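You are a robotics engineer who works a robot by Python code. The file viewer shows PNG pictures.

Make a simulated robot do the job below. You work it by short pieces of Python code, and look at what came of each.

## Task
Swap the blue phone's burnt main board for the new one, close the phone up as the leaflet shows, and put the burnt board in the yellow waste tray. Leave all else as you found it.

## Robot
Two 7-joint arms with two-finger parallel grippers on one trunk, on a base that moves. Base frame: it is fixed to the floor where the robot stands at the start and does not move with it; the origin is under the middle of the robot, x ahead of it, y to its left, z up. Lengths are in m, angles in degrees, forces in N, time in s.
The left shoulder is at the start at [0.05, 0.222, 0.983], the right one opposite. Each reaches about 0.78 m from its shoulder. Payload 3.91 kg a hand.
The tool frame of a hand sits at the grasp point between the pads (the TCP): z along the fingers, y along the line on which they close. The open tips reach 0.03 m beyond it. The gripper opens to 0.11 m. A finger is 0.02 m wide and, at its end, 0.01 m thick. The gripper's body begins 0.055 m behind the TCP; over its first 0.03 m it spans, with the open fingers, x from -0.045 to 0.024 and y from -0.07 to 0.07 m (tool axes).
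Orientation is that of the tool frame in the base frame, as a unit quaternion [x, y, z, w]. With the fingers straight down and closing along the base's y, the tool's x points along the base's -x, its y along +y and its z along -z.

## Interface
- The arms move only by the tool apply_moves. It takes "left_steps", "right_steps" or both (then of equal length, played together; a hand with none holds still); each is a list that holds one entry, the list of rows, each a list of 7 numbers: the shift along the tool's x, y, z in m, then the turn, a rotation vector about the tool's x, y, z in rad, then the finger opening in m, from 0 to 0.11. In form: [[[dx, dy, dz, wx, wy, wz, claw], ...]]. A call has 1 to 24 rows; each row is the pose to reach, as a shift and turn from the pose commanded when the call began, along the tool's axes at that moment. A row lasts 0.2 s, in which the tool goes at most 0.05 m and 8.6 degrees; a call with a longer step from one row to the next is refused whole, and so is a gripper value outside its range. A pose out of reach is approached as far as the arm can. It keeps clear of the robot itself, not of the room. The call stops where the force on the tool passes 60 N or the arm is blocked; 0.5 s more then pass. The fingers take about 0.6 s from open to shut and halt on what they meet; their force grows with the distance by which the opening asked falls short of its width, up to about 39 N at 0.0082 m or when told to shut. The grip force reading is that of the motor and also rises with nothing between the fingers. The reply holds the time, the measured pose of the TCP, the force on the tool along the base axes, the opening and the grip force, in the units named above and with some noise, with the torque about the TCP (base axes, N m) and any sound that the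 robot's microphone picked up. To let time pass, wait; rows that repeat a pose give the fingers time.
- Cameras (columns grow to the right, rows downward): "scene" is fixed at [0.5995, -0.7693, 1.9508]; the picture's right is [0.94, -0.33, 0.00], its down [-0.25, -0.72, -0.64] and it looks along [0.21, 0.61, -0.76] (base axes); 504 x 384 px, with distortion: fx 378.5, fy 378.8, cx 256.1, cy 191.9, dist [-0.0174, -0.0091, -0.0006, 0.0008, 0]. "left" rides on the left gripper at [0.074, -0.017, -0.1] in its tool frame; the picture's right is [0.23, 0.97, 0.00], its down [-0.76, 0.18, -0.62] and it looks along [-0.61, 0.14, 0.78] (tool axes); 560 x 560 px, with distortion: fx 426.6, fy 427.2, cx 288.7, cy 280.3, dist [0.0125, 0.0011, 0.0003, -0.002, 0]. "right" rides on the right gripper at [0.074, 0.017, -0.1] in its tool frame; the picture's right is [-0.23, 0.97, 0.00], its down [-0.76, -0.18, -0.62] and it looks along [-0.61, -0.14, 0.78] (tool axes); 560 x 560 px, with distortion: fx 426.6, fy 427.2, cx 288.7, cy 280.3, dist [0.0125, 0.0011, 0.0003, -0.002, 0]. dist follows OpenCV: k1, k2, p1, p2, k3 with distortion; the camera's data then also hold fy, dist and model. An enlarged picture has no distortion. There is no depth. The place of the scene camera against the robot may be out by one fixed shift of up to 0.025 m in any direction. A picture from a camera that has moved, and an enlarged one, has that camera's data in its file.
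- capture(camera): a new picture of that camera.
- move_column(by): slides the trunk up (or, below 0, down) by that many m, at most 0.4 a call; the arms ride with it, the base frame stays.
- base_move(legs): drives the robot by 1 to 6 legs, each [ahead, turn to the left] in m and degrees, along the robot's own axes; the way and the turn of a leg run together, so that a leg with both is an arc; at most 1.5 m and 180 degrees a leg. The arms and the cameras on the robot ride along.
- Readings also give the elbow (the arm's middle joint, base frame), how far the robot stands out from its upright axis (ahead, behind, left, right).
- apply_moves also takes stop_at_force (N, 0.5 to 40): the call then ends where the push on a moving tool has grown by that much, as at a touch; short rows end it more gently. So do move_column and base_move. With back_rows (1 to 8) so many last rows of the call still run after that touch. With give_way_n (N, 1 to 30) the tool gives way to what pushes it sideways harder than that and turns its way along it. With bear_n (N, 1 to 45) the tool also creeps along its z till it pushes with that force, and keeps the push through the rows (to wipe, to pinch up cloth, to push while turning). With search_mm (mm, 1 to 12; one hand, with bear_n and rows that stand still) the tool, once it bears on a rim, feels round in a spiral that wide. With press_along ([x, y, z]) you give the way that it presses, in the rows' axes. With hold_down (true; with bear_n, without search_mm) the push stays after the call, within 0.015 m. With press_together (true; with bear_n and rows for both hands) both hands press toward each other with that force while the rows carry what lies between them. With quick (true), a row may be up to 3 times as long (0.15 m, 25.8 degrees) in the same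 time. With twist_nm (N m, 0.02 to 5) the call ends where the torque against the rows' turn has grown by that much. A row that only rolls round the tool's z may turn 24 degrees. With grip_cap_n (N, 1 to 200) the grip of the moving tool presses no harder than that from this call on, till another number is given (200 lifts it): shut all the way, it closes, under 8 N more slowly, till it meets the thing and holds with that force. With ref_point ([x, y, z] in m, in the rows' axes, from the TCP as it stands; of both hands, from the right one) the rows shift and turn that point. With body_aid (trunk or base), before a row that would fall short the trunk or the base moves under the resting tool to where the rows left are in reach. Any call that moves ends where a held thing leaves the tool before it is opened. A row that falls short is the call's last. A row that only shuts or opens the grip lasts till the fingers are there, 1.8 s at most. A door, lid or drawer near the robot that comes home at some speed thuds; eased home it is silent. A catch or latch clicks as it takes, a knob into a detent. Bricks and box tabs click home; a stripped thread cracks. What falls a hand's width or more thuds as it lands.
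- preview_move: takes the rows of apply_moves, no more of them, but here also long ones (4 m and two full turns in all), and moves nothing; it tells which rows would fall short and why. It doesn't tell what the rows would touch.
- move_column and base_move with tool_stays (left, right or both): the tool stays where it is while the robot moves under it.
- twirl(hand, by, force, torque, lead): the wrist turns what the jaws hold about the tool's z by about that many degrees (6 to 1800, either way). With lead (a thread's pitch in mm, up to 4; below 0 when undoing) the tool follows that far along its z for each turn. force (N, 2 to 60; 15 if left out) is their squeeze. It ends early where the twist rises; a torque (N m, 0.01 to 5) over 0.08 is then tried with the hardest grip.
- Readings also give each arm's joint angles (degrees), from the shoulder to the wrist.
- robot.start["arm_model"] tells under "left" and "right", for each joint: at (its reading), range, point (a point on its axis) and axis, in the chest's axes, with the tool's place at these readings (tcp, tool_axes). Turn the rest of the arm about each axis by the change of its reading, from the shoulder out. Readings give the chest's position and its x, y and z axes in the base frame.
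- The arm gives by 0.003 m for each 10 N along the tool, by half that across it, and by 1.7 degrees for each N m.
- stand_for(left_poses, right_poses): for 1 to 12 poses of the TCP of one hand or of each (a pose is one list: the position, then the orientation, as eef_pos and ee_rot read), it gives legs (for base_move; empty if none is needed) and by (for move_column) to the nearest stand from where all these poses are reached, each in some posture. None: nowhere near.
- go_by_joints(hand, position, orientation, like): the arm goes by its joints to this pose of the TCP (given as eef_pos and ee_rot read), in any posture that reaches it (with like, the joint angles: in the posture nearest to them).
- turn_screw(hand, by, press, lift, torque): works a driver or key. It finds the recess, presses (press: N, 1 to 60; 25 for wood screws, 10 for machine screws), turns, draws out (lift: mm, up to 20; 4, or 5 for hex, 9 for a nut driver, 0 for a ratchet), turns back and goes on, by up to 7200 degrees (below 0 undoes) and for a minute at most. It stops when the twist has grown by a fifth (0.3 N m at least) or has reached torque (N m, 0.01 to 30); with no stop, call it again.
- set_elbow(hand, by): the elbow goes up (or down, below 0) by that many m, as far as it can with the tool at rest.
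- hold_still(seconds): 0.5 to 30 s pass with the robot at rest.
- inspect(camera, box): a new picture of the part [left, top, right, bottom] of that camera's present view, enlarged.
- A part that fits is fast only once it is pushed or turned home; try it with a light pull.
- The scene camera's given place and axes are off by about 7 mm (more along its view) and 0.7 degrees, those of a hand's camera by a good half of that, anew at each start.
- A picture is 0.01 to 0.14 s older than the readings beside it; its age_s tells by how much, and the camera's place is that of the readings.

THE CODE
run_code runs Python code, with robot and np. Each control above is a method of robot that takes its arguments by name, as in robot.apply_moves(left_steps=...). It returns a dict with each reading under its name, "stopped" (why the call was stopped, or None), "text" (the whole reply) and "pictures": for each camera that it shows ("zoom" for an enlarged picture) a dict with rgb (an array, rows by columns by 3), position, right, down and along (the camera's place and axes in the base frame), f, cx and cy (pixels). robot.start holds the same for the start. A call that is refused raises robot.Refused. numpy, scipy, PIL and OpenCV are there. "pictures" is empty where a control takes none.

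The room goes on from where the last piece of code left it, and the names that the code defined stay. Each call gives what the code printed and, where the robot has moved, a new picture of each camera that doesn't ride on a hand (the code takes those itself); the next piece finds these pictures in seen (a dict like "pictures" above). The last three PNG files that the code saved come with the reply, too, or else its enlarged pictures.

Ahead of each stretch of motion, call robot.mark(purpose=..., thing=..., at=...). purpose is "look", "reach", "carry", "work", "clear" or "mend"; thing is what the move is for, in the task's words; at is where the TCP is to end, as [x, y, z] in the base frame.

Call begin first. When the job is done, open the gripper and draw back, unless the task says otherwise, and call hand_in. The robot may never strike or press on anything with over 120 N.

Request:
begin()

```text
The code runs in /workdir/runs/start0.
time_s: 0.0
left_eef_pos: [0.3357, 0.2241, 1.0352]
left_ee_rot: [-0.001, 1.0, 0.0, 0.001]
left_force: [-0.3, 0.0, 0.2]
left_moment: [0.01, 0.03, -0.01]
left_grip_width: 0.11
left_finger_force: 0.0
left_joint angles: [-13.8, 137.5, 43.0, 108.3, 139.9, -91.9, 43.7]
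left_elbow: [0.1202, 0.4137, 1.1978]
right_eef_pos: [0.4877, -0.095, 1.0541]
right_ee_rot: [0.0, 1.0, 0.0, -0.001]
right_force: [-0.5, -0.3, -0.7]
right_moment: [0.02, 0.01, 0.03]
right_grip_width: 0.1101
right_finger_force: 0.0
right_joint angles: [116.6, 15.7, -81.8, 61.0, -73.5, 115.2, -129.1]
right_elbow: [0.3107, -0.2843, 1.1175]
trunk travel left (down, up): [-0.225, 0.257]
robot x, y, heading: [-0.0005, -0.0009, -0.3]
stands out: [0.535, 0.293, 0.488, 0.351]
chest position: [-0.0004, 0.0008, 0.9824]
chest axes: [[1.0, 0.0, 0.0], [0.0, 1.0, 0.0], [0.0, 0.0, 1.0]]
at 0 s; pictures: scene
```

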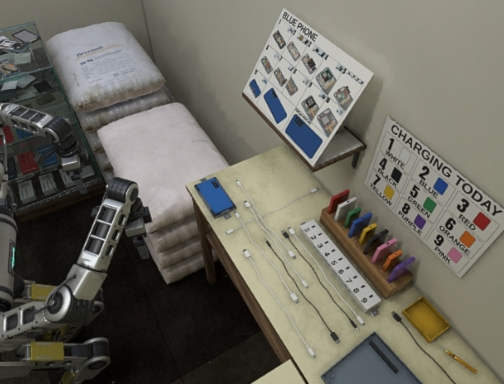

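```python
from PIL import Image
import json
print(robot.start.keys())
for k,v in robot.start.items():
    if k not in ('pictures','text'): print(k, v)
def save(p,name):
    Image.fromarray(p['rgb']).save(name)
p=robot.start['pictures']['scene']
print({k:v for k,v in p.items() if k!='rgb'})
r=robot.inspect(camera='scene',box=[230,0,390,175]); save(r['pictures']['zoom'],'leaf.png'); print(r['text'])
r=robot.capture(camera='left'); save(r['pictures']['left'],'l.png')
r=robot.capture(camera='right'); save(r['pictures']['right'],'r.png')
```

```text
dict_keys(['stopped', 'text', 'time_s', 'left_eef_pos', 'left_ee_rot', 'left_force', 'left_moment', 'left_grip_width', 'left_finger_force', 'left_joint angles', 'left_elbow', 'right_eef_pos', 'right_ee_rot', 'right_force', 'right_moment', 'right_grip_width', 'right_finger_force', 'right_joint angles', 'right_elbow', 'trunk travel left (down, up)', 'robot x, y, heading', 'stands out', 'chest position', 'chest axes', 'pictures', 'arm_model'])
stopped None
time_s 0.0
left_eef_pos [0.3357, 0.2241, 1.0352]
left_ee_rot [-0.001, 1.0, 0.0, 0.001]
left_force [-0.3, 0.0, 0.2]
left_moment [0.01, 0.03, -0.01]
left_grip_width 0.11
left_finger_force 0.0
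left_joint angles [-13.8, 137.5, 43.0, 108.3, 139.9, -91.9, 43.7]
left_elbow [0.1202, 0.4137, 1.1978]
right_eef_pos [0.4877, -0.095, 1.0541]
right_ee_rot [0.0, 1.0, 0.0, -0.001]
right_force [-0.5, -0.3, -0.7]
right_moment [0.02, 0.01, 0.03]
right_grip_width 0.1101
right_finger_force 0.0
right_joint angles [116.6, 15.7, -81.8, 61.0, -73.5, 115.2, -129.1]
right_elbow [0.3107, -0.2843, 1.1175]
trunk travel left (down, up) [-0.225, 0.257]
robot x, y, heading [-0.0005, -0.0009, -0.3]
stands out [0.535, 0.293, 0.488, 0.351]
chest position [-0.0004, 0.0008, 0.9824]
chest axes [[1.0, 0.0, 0.0], [0.0, 1.0, 0.0], [0.0, 0.0, 1.0]]
arm_model {'left': {'at': [-13.82, 137.46, 43.01, 108.34, 139.91, -91.93, 43.74], 'range': [[-66.0, 170.0], [-23.0, 147.0], [-147.0, 147.0], [2.0, 144.0], [-164.0, 164.0], [-115.0, 115.0], [-172.0, 172.0]], 'point': [[0.05, 0.1578, 0.0], [0.05, 0.2222, 0.0], [0.0657, 0.2826, 0.0639], [0.1188, 0.4134, 0.2184], [0.1939, 0.3595, 0.2368], [0.3355, 0.2244, 0.2435], [0.3356, 0.2244, 0.1885]], 'axis': [[0.0, -1.0, 0.0], [0.9711, 0.0, -0.2388], [-0.176, -0.6761, -0.7155], [0.5443, 0.5388, -0.643], [-0.7232, 0.6898, -0.0342], [-0.6902, -0.7236, -0.0007], [-0.0008, -0.0002, 1.0]], 'slides': [False, False, False, False, False, False, False], 'tcp': [0.3357, 0.2245, 0.0535], 'tool_axes': [[-1.0, -0.0016, -0.0008], [-0.0016, 1.0, 0.0002], [0.0008, 0.0002, -1.0]]}, 'right': {'at': [116.6, 15.66, -81.81, 60.96, -73.5, 115.16, -129.11], 'range': [[-66.0, 170.0], [-23.0, 147.0], [-147.0, 147.0], [2.0, 144.0], [-164.0, 164.0], [-115.0, 115.0], [-172.0, 172.0]], 'point': [[0.05, -0.1578, 0.0], [0.05, -0.2222, 0.0], [0.1269, -0.2463, 0.0385], [0.3097, -0.2835, 0.1332], [0.3757, -0.2328, 0.1776], [0.4875, -0.0953, 0.2608], [0.4875, -0.0953, 0.2058]], 'axis': [[0.0, -1.0, 0.0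], [0.4478, 0.0, -0.8942], [0.8609, -0.27, 0.4311], [-0.4776, -0.1371, 0.8678], [0.5711, 0.7022, 0.4252], [-0.7758, 0.6309, 0.0], [0.0, 0.0001, -1.0]], 'slides': [False, False, False, False, False, False, False], 'tcp': [0.4875, -0.0953, 0.0708], 'tool_axes': [[-1.0, 0.0001, 0.0], [0.0001, 1.0, 0.0001], [0.0, 0.0001, -1.0]]}}
{'position': array([ 0.5995, -0.7693,  1.9508]), 'right': array([ 0.9434, -0.3316,  0.    ]), 'down': array([-0.2535, -0.7214, -0.6444]), 'along': array([ 0.2137,  0.608 , -0.7647]), 'f': 378.5, 'cx': 256.1, 'cy': 191.9, 'fy': 378.8, 'dist': array([-0.0174, -0.0091, -0.0006,  0.0008,  0.    ]), 'model': 'radial', 'age_s': 0.084}
2.17 times; it has an f, cx and cy of its own
at 0 s; pictures: leaf.png, l.png, r.png
```

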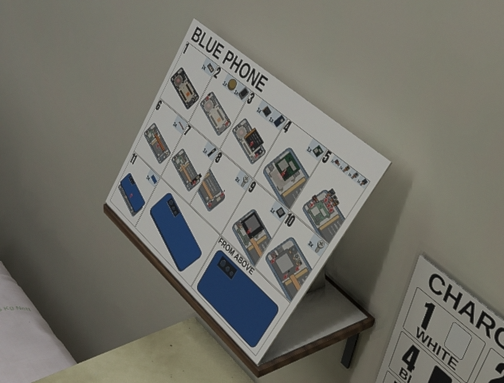

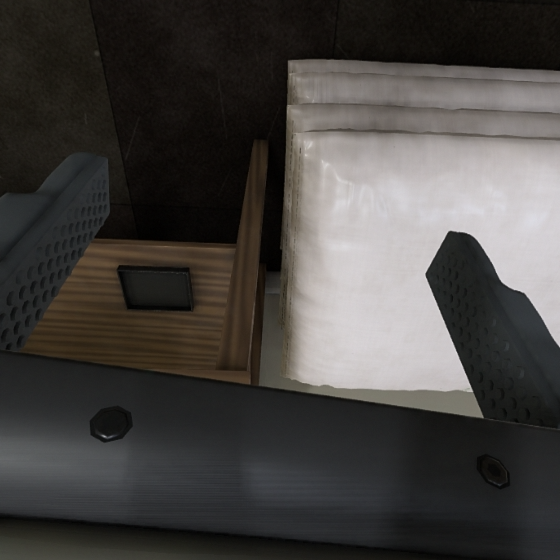

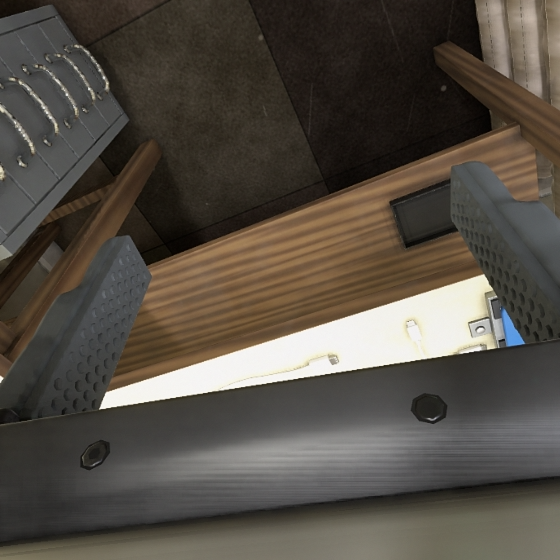

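```python
def zoom(cam,box,name=None):
    r=robot.inspect(camera=cam,box=box); p=r['pictures']['zoom']
    if name: save(p,name)
    return p
z1=zoom('scene',[175,160,259,224],'a.png')
z2=zoom('scene',[310,280,504,384],'b.png')
z3=zoom('scene',[290,180,430,320],'c.png')
print(z1['rgb'].shape, z1['f'])
```

```text
(383, 504, 3) 2260.9
at 0 s; pictures: a.png, b.png, c.png
```

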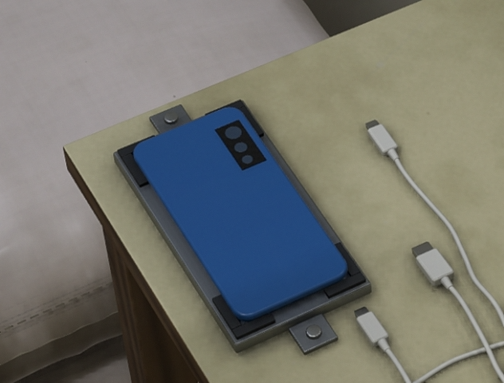

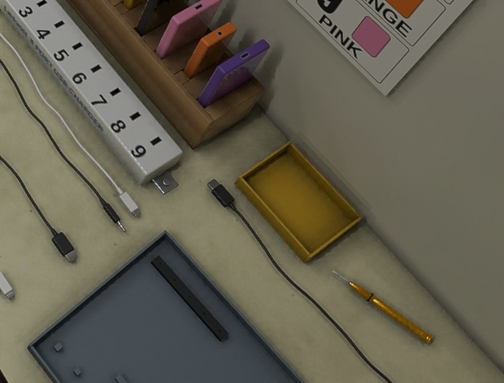

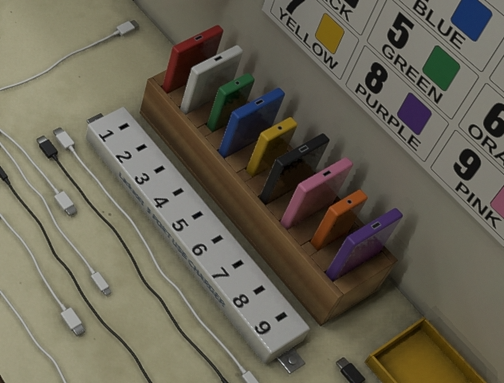

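```python
def big(p,name,s=2):
    im=Image.fromarray(p['rgb']); im=im.resize((im.width*s,im.height*s),Image.LANCZOS); im.save(name)
big(zoom('scene',[258,10,342,74]),'a.png')
big(zoom('scene',[295,50,379,114]),'b.png')
big(zoom('scene',[240,50,324,114]),'c.png')
```

```text
at 0 s; pictures: a.png, b.png, c.png
```

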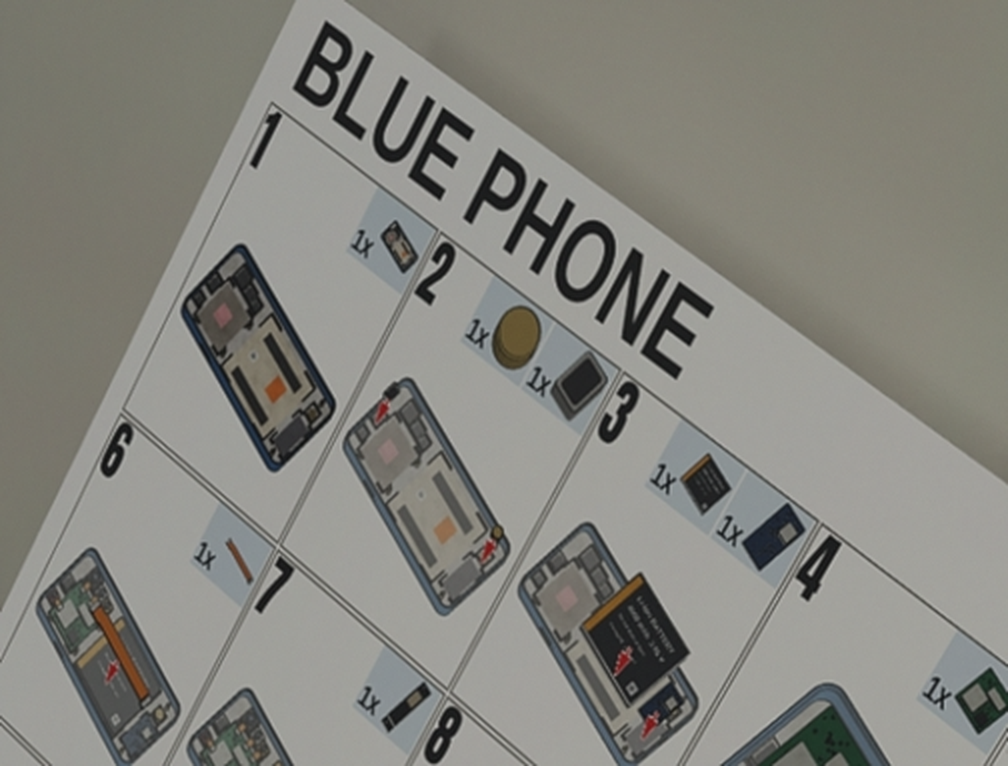

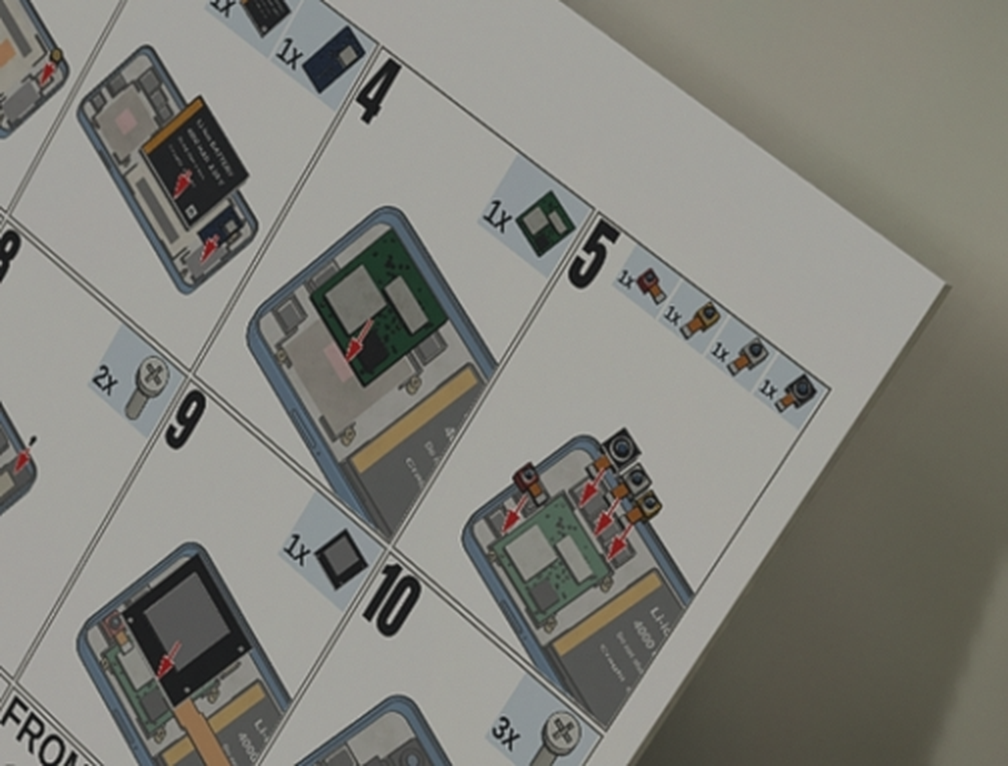

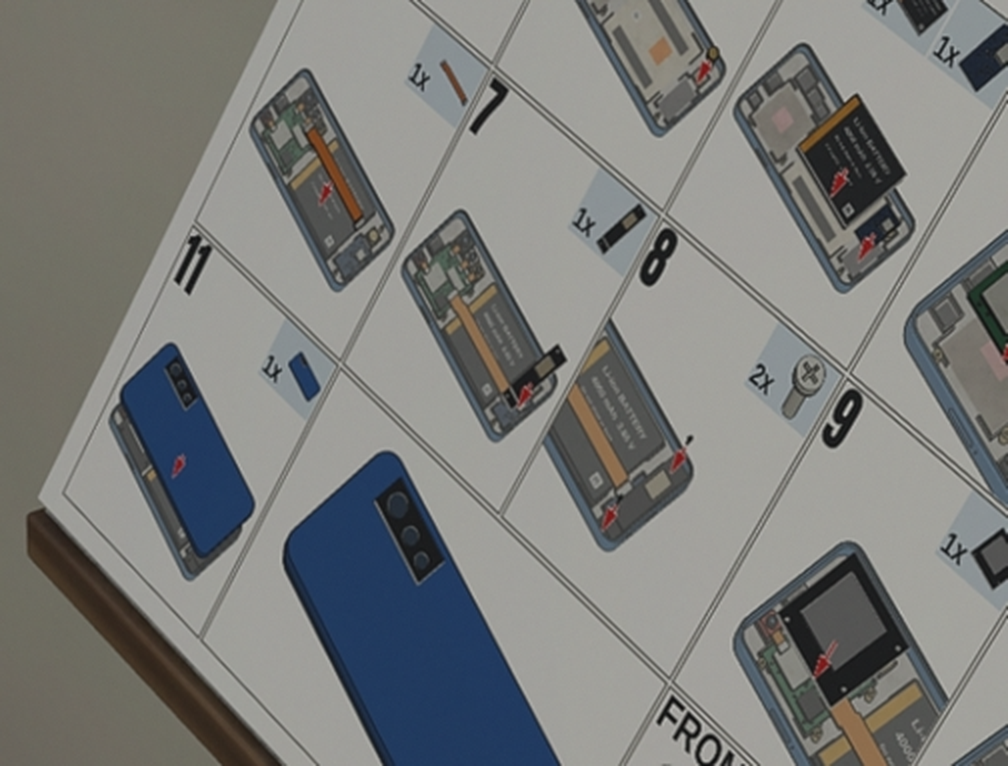

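```python
big(zoom('scene',[285,75,369,139]),'a.png')
big(zoom('scene',[270,105,354,169]),'b.png')
big(zoom('scene',[320,320,404,384]),'c.png')
```

```text
at 0 s; pictures: a.png, b.png, c.png
```

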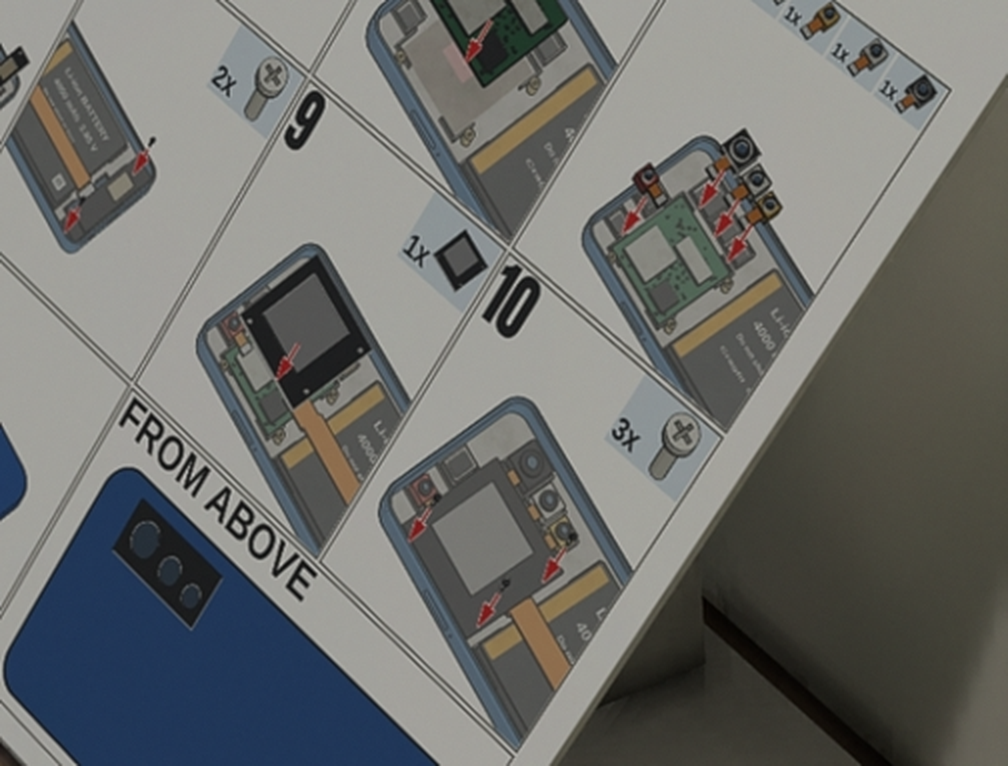

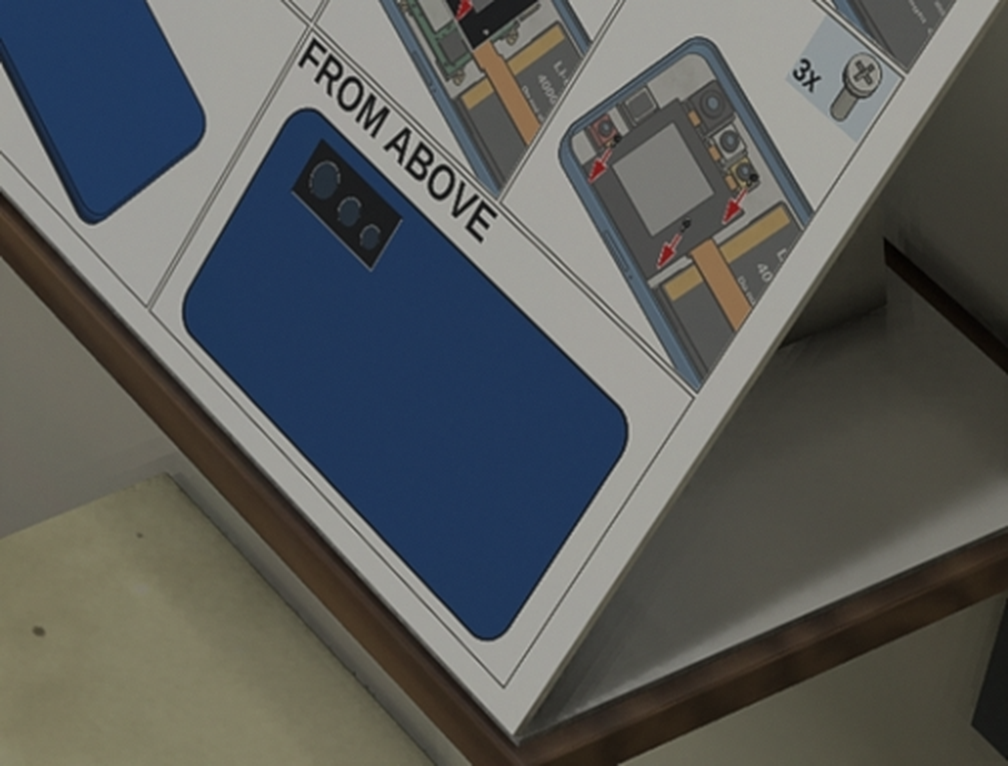

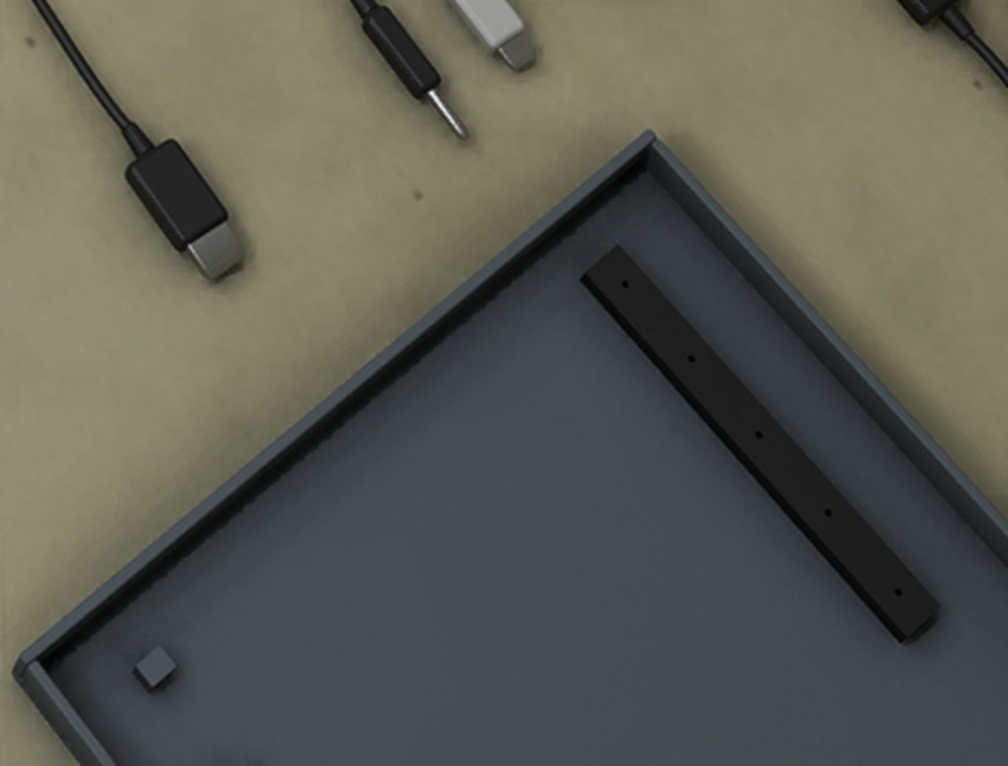

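```python
import cv2
from scipy.spatial.transform import Rotation as Rot
np.set_printoptions(precision=4,suppress=True,linewidth=150)
def K_of(p): return np.array([[p['f'],0,p['cx']],[0,p.get('fy',p['f']),p['cy']],[0,0,1.]])
def D_of(p): 
    d=p.get('dist',None); return np.zeros(5) if d is None else np.array(d,float)
def Rc(p): return np.array([p['right'],p['down'],p['along']],float)
def ray(p,u,v):
    xy=cv2.undistortPoints(np.array([[[u,v]]],float),K_of(p),D_of(p))[0,0]
    d=Rc(p).T@np.array([xy[0],xy[1],1]); return np.array(p['position'],float),d/np.linalg.norm(d)
def onz(p,u,v,z):
    o,d=ray(p,u,v); return o+d*(z-o[2])/d[2]
def proj(p,X):
    X=np.atleast_2d(np.array(X,float)); c=(X-p['position'])@Rc(p).T
    uv,_=cv2.projectPoints(c,np.zeros(3),np.zeros(3),K_of(p),D_of(p)); return uv[:,0,:].squeeze()
def tri(obs):
    A=np.zeros((3,3));b=np.zeros(3);rs=[]
    for p,u,v in obs:
        o,d=ray(p,u,v);M=np.eye(3)-np.outer(d,d);A+=M;b+=M@o;rs.append((o,M))
    X=np.linalg.solve(A,b); return X,[round(float(np.linalg.norm(M@(X-o))),4) for o,M in rs]
pr=robot.capture(camera='right')['pictures']['right']
pl=robot.capture(camera='left')['pictures']['left']
print({k:v for k,v in pr.items() if k!='rgb'})
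zr=zoom('right',[380,250,540,410],'a.png')
print({k:v for k,v in zr.items() if k!='rgb'})
big(zoom('scene',[0,60,200,384]),'b.png')
big(zoom('scene',[220,290,344,384]),'c.png')
```

```text
{'position': array([ 0.4139, -0.0787,  1.155 ]), 'right': array([0.227 , 0.9739, 0.0009]), 'down': array([ 0.7619, -0.1782,  0.6227]), 'along': array([ 0.6066, -0.1407, -0.7825]), 'f': 426.6, 'cx': 288.7, 'cy': 280.3, 'fy': 427.2, 'dist': array([ 0.0125,  0.0011,  0.0003, -0.002 ,  0.    ]), 'model': 'radial', 'age_s': 0.029}
{'position': array([ 0.4139, -0.0787,  1.155 ]), 'right': array([0.227 , 0.9739, 0.0009]), 'down': array([ 0.7619, -0.1782,  0.6227]), 'along': array([ 0.6066, -0.1407, -0.7825]), 'f': 1496.0, 'cx': -320.4, 'cy': 106.1, 'age_s': 0.029}
at 0 s; pictures: a.png, b.png, c.png
```

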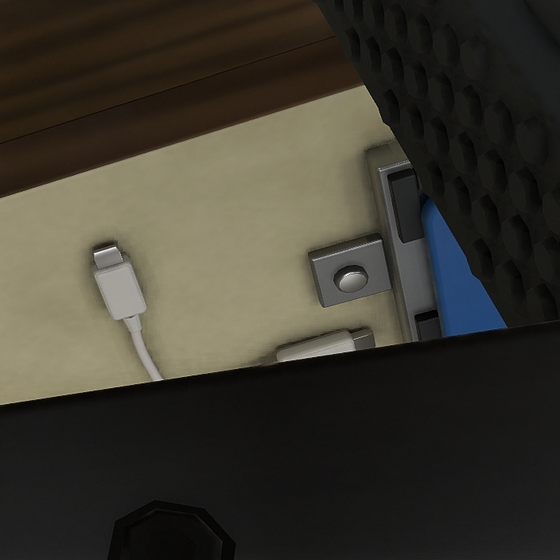

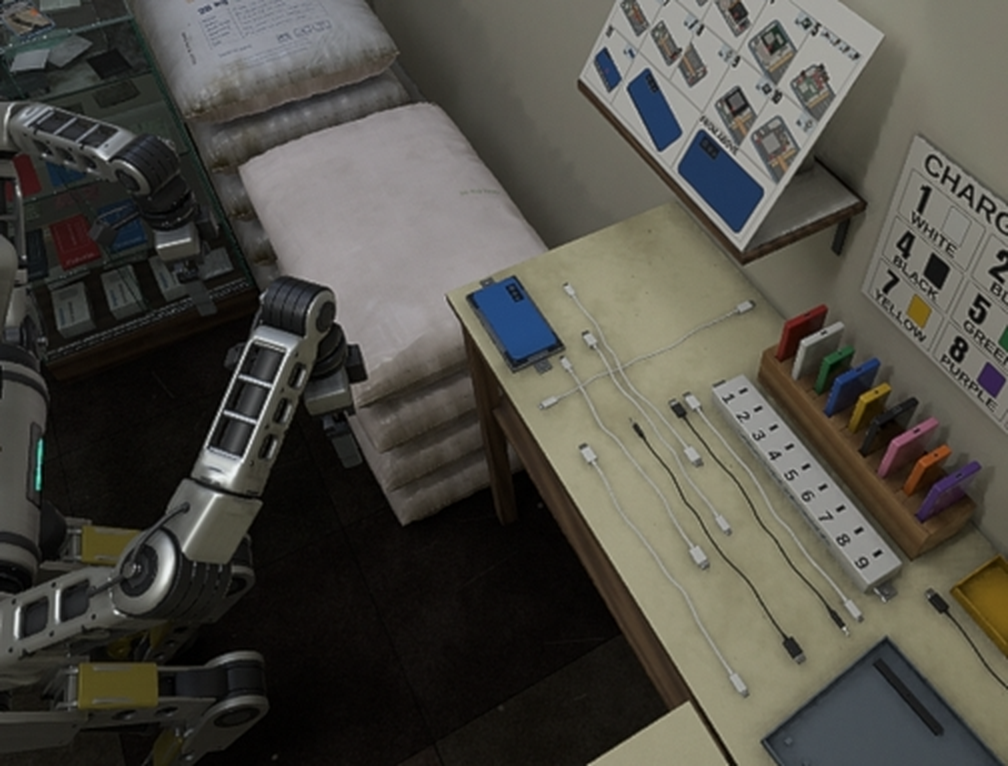

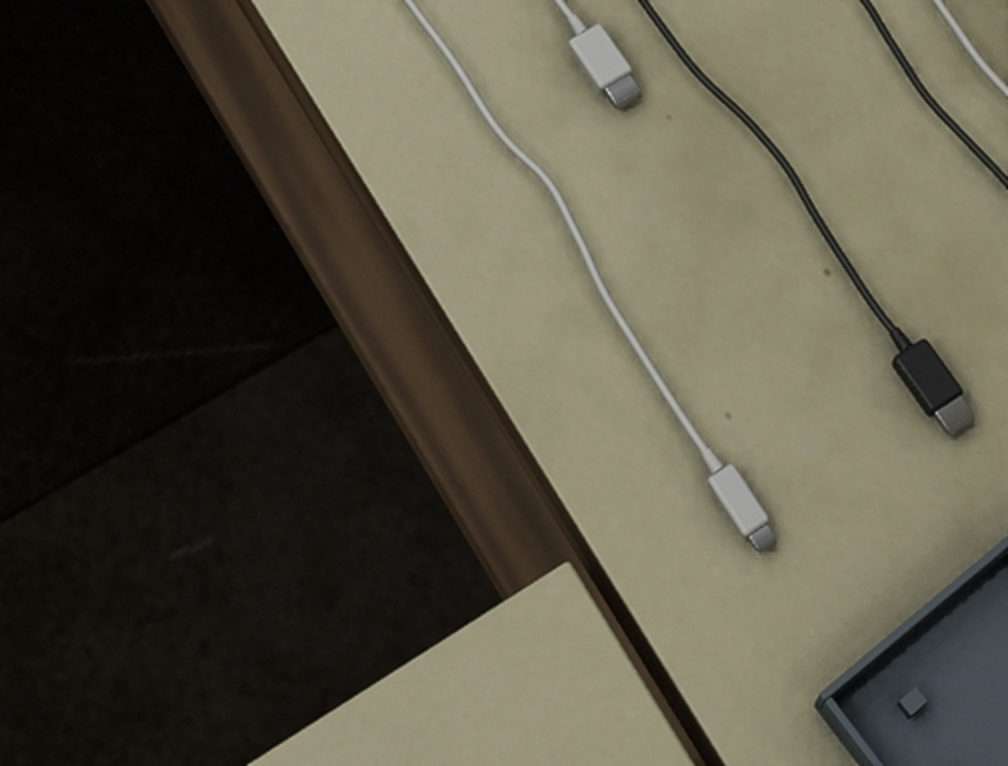

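```python
X,e=tri([(zr,351,279),(z1,313,331)]); print(X,e)
ps=robot.capture(camera='scene')['pictures']['scene']
zt=X[2]-0.005
for n,(u,v) in dict(corner=(186,185),back=(282,146),phone=(215,197),tray=(426,320),driver=(460,360),gtrayA=(374,332),gtrayB=(321,377),side=(291,359),side2=(250,383),edge=(304,383),strip=(381,352)).items():
    print(n,onz(ps,u,v,zt))
def topdown(p,z,xr,yr,res,name=None):
    xs=np.arange(xr[1],xr[0],-res); ys=np.arange(yr[1],yr[0],-res)
    XX,YY=np.meshgrid(xs,ys,indexing='ij')
    P=np.stack([XX.ravel(),YY.ravel(),np.full(XX.size,z)],1)
    uv=proj(p,P).reshape(len(xs),len(ys),2).astype(np.float32)
    im=cv2.remap(p['rgb'],uv[...,0],uv[...,1],cv2.INTER_CUBIC)
    if name: Image.fromarray(im).save(name)
    return im
topdown(ps,zt,[0.3,1.4],[-0.8,0.4],0.00125,'a.png');
```

```text
[0.7739 0.0464 0.8345] [0.0006, 0.0006]
corner [0.6641 0.2472 0.8295]
back [1.104  0.3293 0.8295]
phone [0.7558 0.1503 0.8295]
tray [ 1.2299 -0.527   0.8295]
driver [ 1.2519 -0.6589  0.8295]
gtrayA [ 1.0623 -0.5056  0.8295]
gtrayB [ 0.8603 -0.5659  0.8295]
side [ 0.8008 -0.4942  0.8295]
side2 [ 0.6709 -0.5153  0.8295]
edge [ 0.8099 -0.5643  0.8295]
strip [ 1.0516 -0.5629  0.8295]
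at 0 s; pictures: a.png
```

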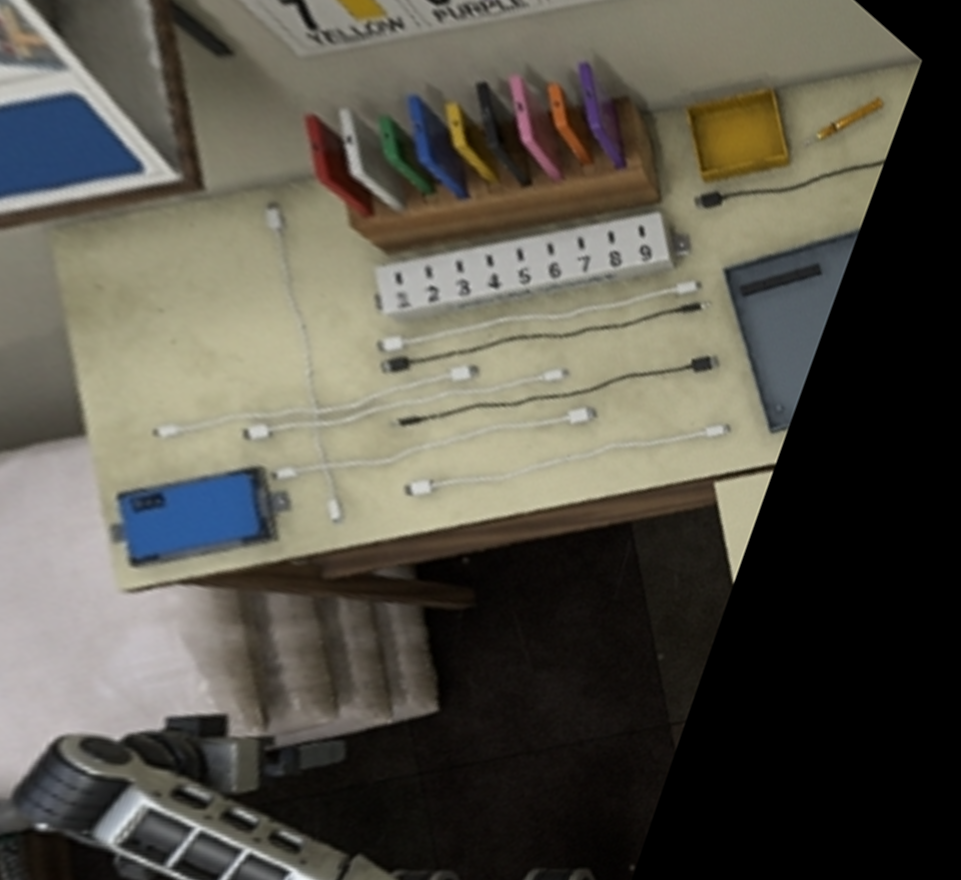

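```python
r=robot.capture(camera='right'); print(r.keys()); print(r['text'])
P=np.array([robot.capture(camera='right')['pictures']['right']['position'] for i in range(6)]); print(P)
a=topdown(pr,0.0,[-0.1,1.2],[-0.9,0.5],0.002)
b=topdown(pl,0.0,[-0.1,1.2],[-0.3,1.1],0.002)
Image.fromarray(np.clip(np.hstack([b,a]).astype(float)*1.8,0,255).astype(np.uint8)).save('a.png')
zoom('right',[0,0,280,280],'b.png');
print('leg',onz(pr,440,45,0),onz(pr,152,143,0), 'sack',onz(pl,289,60,0))
for z in (0,0.1,0.2): print(z,onz(ps,110,355,z),onz(ps,100,340,z),onz(ps,165,283,z))
```

```text
dict_keys(['stopped', 'text', 'taken', 'pictures'])
taken
[[ 0.4139 -0.0787  1.155 ]
 [ 0.4139 -0.0787  1.155 ]
 [ 0.4139 -0.0787  1.155 ]
 [ 0.4139 -0.0787  1.155 ]
 [ 0.4139 -0.0787  1.155 ]
 [ 0.4139 -0.0787  1.155 ]]
leg [0.6902 0.2317 0.    ] [ 0.7551 -0.5422  0.    ] sack [0.483  0.2611 0.    ]
0 [0.1069 0.0222 0.    ] [0.0659 0.1144 0.    ] [0.44   0.3205 0.    ]
0.1 [ 0.1321 -0.0183  0.1   ] [0.0933 0.0691 0.1   ] [0.4481 0.2646 0.1   ]
0.2 [ 0.1574 -0.0589  0.2   ] [0.1206 0.0238 0.2   ] [0.4563 0.2088 0.2   ]
at 0 s; pictures: a.png, b.png
```

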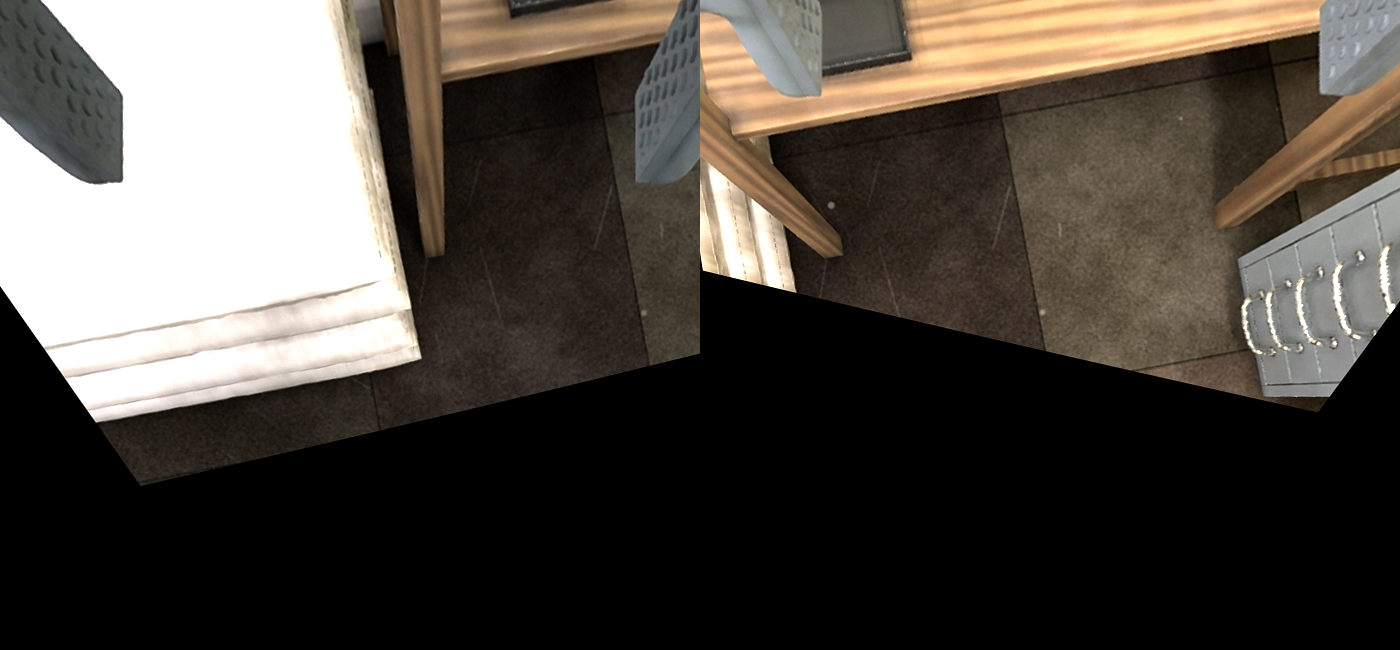

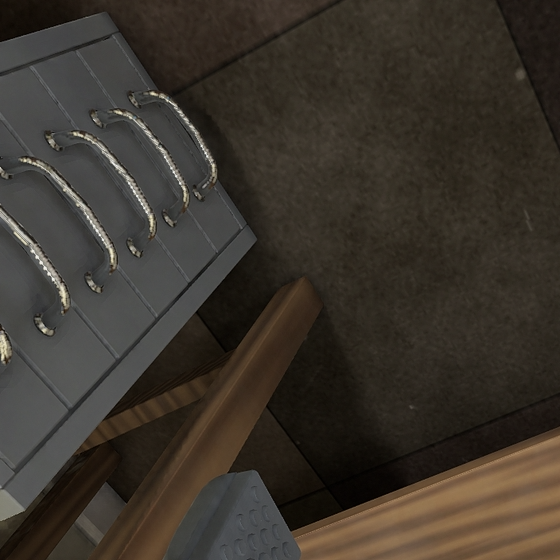

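```python
from scipy.spatial.transform import Slerp
from scipy.interpolate import CubicSpline, PchipInterpolator
S=dict(robot.start)
LOG=[]
def upd(r):
    for k,v in r.items():
        if k not in('pictures',): S[k]=v
    LOG.append({k:v for k,v in r.items() if k!='pictures'})
    return r
def pos(h): return np.array(S[h+'_eef_pos'],float)
def rot(h): return Rot.from_quat(S[h+'_ee_rot'])
GR={'left':0.11,'right':0.11}
R0=Rot.from_quat([0,1,0,0])
def ori(yaw,tilt=0,roll=0):
    # yaw: heading of the camera (deg); tilt>0: fingers lean forward (away); roll about heading axis
    return Rot.from_euler('z',yaw,degrees=True)*Rot.from_euler('x',roll,degrees=True)*Rot.from_euler('y',-tilt,degrees=True)*R0
def path_rows(h,wps,grip=None,vmax=0.04,wmax=7.5,n=None,ease=True,gfrac=(0,1)):
    p0,r0=pos(h),rot(h)
    Ps=[p0]+[np.array(w[0],float) for w in wps]
    Rs=[r0]
    for w in wps: Rs.append(w[1] if len(w)>1 and w[1] is not None else Rs[-1])
    seg=[max(np.linalg.norm(Ps[i+1]-Ps[i])/vmax,np.degrees((Rs[i].inv()*Rs[i+1]).magnitude())/wmax,1e-3) for i in range(len(wps))]
    t=np.r_[0,np.cumsum(seg)]
    f=PchipInterpolator(t,np.array(Ps)); sl=Slerp(t,Rot.concatenate(Rs))
    g0=GR[h]; g1=g0 if grip is None else grip
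    N=n or max(1,int(np.ceil(t[-1])))
    while True:
        w=np.ones(N)
        if ease and N>=4: w[0]=0.6; w[-1]=0.45; w[-2]=0.85
        s=np.cumsum(w)/w.sum()
        tt=np.clip(s*t[-1],0,t[-1]); PP=f(tt); RR=sl(tt)
        dp=np.linalg.norm(np.diff(np.vstack([p0,PP]),axis=0),axis=1).max()
        Rl=Rot.concatenate([r0,RR]); dr=np.degrees((Rl[:-1].inv()*Rl[1:]).magnitude()).max()
        if n or (dp<=min(0.0485,vmax*1.2) and dr<=min(8.4,wmax*1.12)): break
        N+=1
    rows=[]
    for i in range(N):
        a=np.clip((s[i]-gfrac[0])/(gfrac[1]-gfrac[0]),0,1)
        rows.append([float(x) for x in np.r_[r0.inv().apply(PP[i]-p0),(r0.inv()*RR[i]).as_rotvec(),g0+(g1-g0)*a]])
    return rows
def brief(h,r=None):
    print(h,'t',S['time_s'],'pos',pos(h),'F',S[h+'_force'],'w',S[h+'_grip_width'],'ff',S[h+'_finger_force'],'J',S[h+'_joint angles'],'stop',S.get('stopped'))
def extra(r):
    for l in r['text'].split('\n'):
        k=l.split(':')[0]
        if k not in robot.start: print('  >',l)
def go(h,wps,grip=None,vmax=0.04,wmax=7.5,gfrac=(0,1),quiet=False,**kw):
    rows=path_rows(h,wps,grip,vmax,wmax,gfrac=gfrac)
    assert len(rows)<=24,len(rows)
    r=upd(robot.apply_moves(**{h+'_steps':[rows]},**kw))
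    GR[h]=rows[-1][6]
    if not quiet: brief(h); extra(r)
    return r
def prev(h,wps,**k):
    rows=path_rows(h,wps,**k)
    if len(rows)>24: rows=path_rows(h,wps,n=24)
    r=robot.preview_move(**{h+'_steps':[rows]}); print(len(rows),r['text']); return r
def cap(cam,name=None):
    p=robot.capture(camera=cam)['pictures'][cam]
    if name: save(p,name)
    return p
w=[([0.45,-0.30,1.17],ori(-45,18))]
prev('right',w)
```

```text
7 every row is in reach
at 0 s; pictures: scene
```

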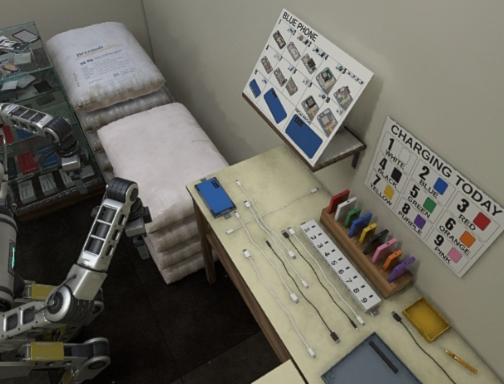

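```python
w=[([0.47,-0.32,1.18],ori(-42,22))]
robot.mark(purpose='look',thing='new main board and tools',at=w[-1][0])
go('right',w)
pA=cap('right'); big(pA,'a.png')
```

```text
right t 1.9 pos [ 0.4697 -0.3189  1.1793] F [0.2, 0.1, 0.5] w 0.1101 ff 0.0 J [147.7, 33.1, -115.0, 60.8, -74.4, 111.4, -120.3] stop None
  > right joints allow a turn about the tool's z of: [300.0, -50.0]
at 2 s; pictures: scene, a.png
```

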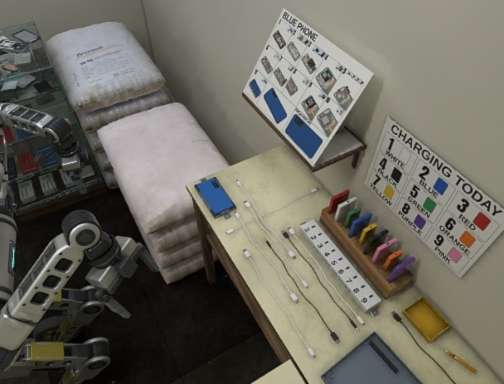

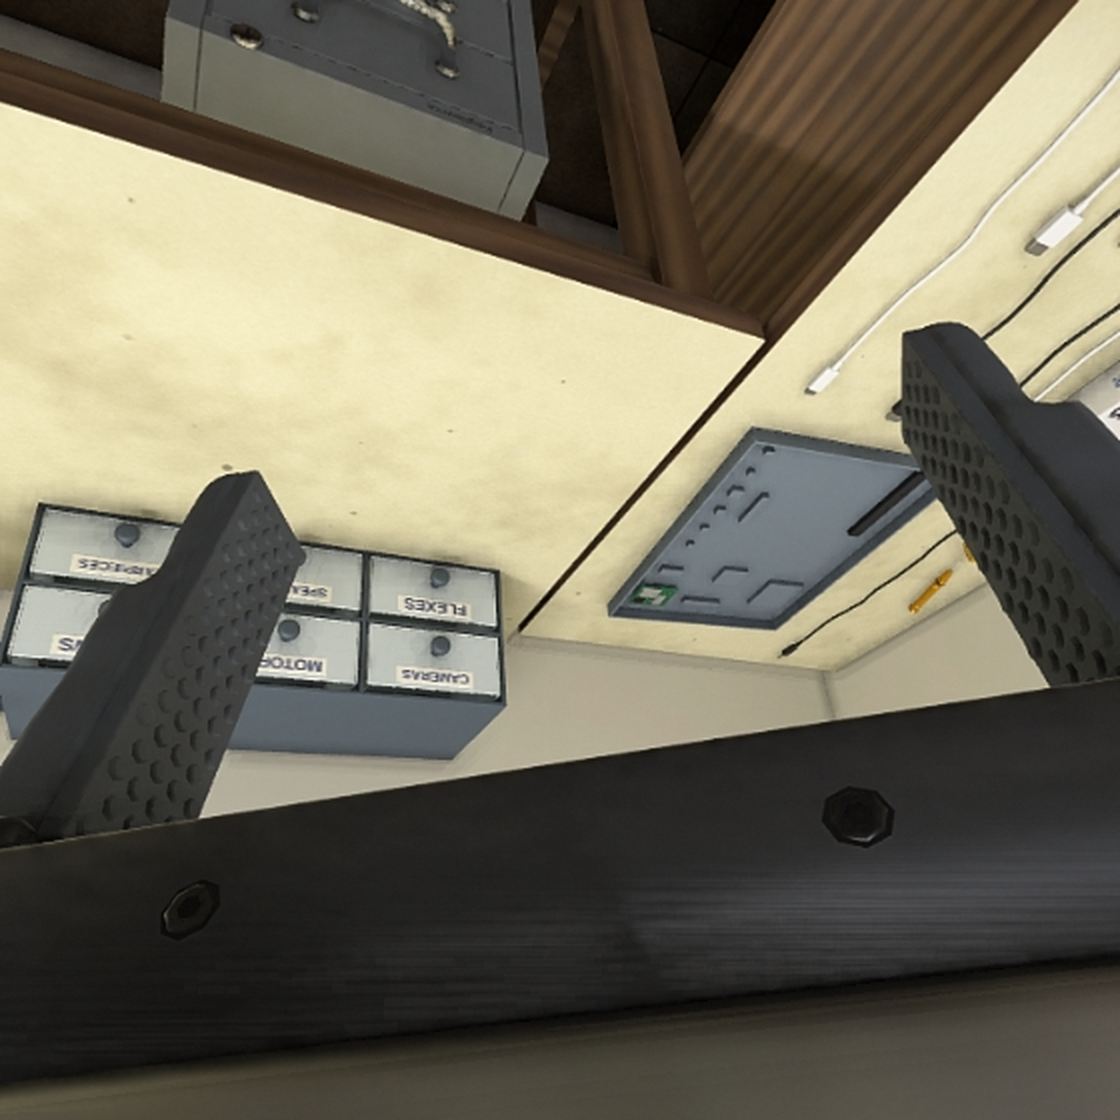

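```python
zA=zoom('right',[295,180,475,360]); 
Image.fromarray(zA['rgb'][::-1,::-1]).resize((1120,1120),Image.LANCZOS).save('a.png')
TH=np.radians(10.3); U=np.array([np.cos(TH),np.sin(TH),0]); V=np.array([-np.sin(TH),np.cos(TH),0]); Z=np.array([0,0,1.])
def W(u,v,z): return u*U+v*V+z*Z
def uv(X): X=np.array(X); return np.array([X@U,X@V,X[2]])
def top(p,z,ur,vr,res,name=None,grid=None,gain=1.0):
    us=np.arange(ur[1],ur[0],-res); vs=np.arange(vr[1],vr[0],-res)
    UU,VV=np.meshgrid(us,vs,indexing='ij')
    P=UU.ravel()[:,None]*U+VV.ravel()[:,None]*V+z*Z
    c=(P-p['position'])@Rc(p).T
    x=c[:,0]/c[:,2];y=c[:,1]/c[:,2];k=D_of(p);r2=x*x+y*y
    rad=1+k[0]*r2+k[1]*r2*r2
    xd=x*rad+2*k[2]*x*y+k[3]*(r2+2*x*x); yd=y*rad+k[2]*(r2+2*y*y)+2*k[3]*x*y
    K=K_of(p); mu=(K[0,0]*xd+K[0,2]); mv=(K[1,1]*yd+K[1,2]); bad=(c[:,2]<=0)|(r2>2); mu[bad]=-10
    im=cv2.remap(p['rgb'],mu.reshape(UU.shape).astype(np.float32),mv.reshape(UU.shape).astype(np.float32),cv2.INTER_CUBIC)
    if gain!=1: im=np.clip(255*(im/255.)**(1/gain),0,255).astype(np.uint8)
    im=np.ascontiguousarray(im)
    if grid:
        for g in np.arange(np.ceil(ur[0]/grid),ur[1]/grid)*grid:
            y=int(round((ur[1]-g)/res)); cv2.line(im,(0,y),(12,y),(255,0,0),1); cv2.putText(im,'%.3f'%g,(14,y+4),0,0.4,(255,0,0),1)
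        for g in np.arange(np.ceil(vr[0]/grid),vr[1]/grid)*grid:
            x=int(round((vr[1]-g)/res)); cv2.line(im,(x,0),(x,12),(255,0,0),1); cv2.putText(im,'%.3f'%g,(x-20,24),0,0.4,(255,0,0),1)
    if name: Image.fromarray(im).save(name)
    return im
top(pA,0.83,[0.0,1.3],[-1.4,-0.3],0.0013,'b.png',grid=0.1)
top(zA,0.835,[0.68,1.05],[-1.15,-0.62],0.0005,'c.png',grid=0.05);
```

```text
at 2 s; pictures: a.png, b.png, c.png
```

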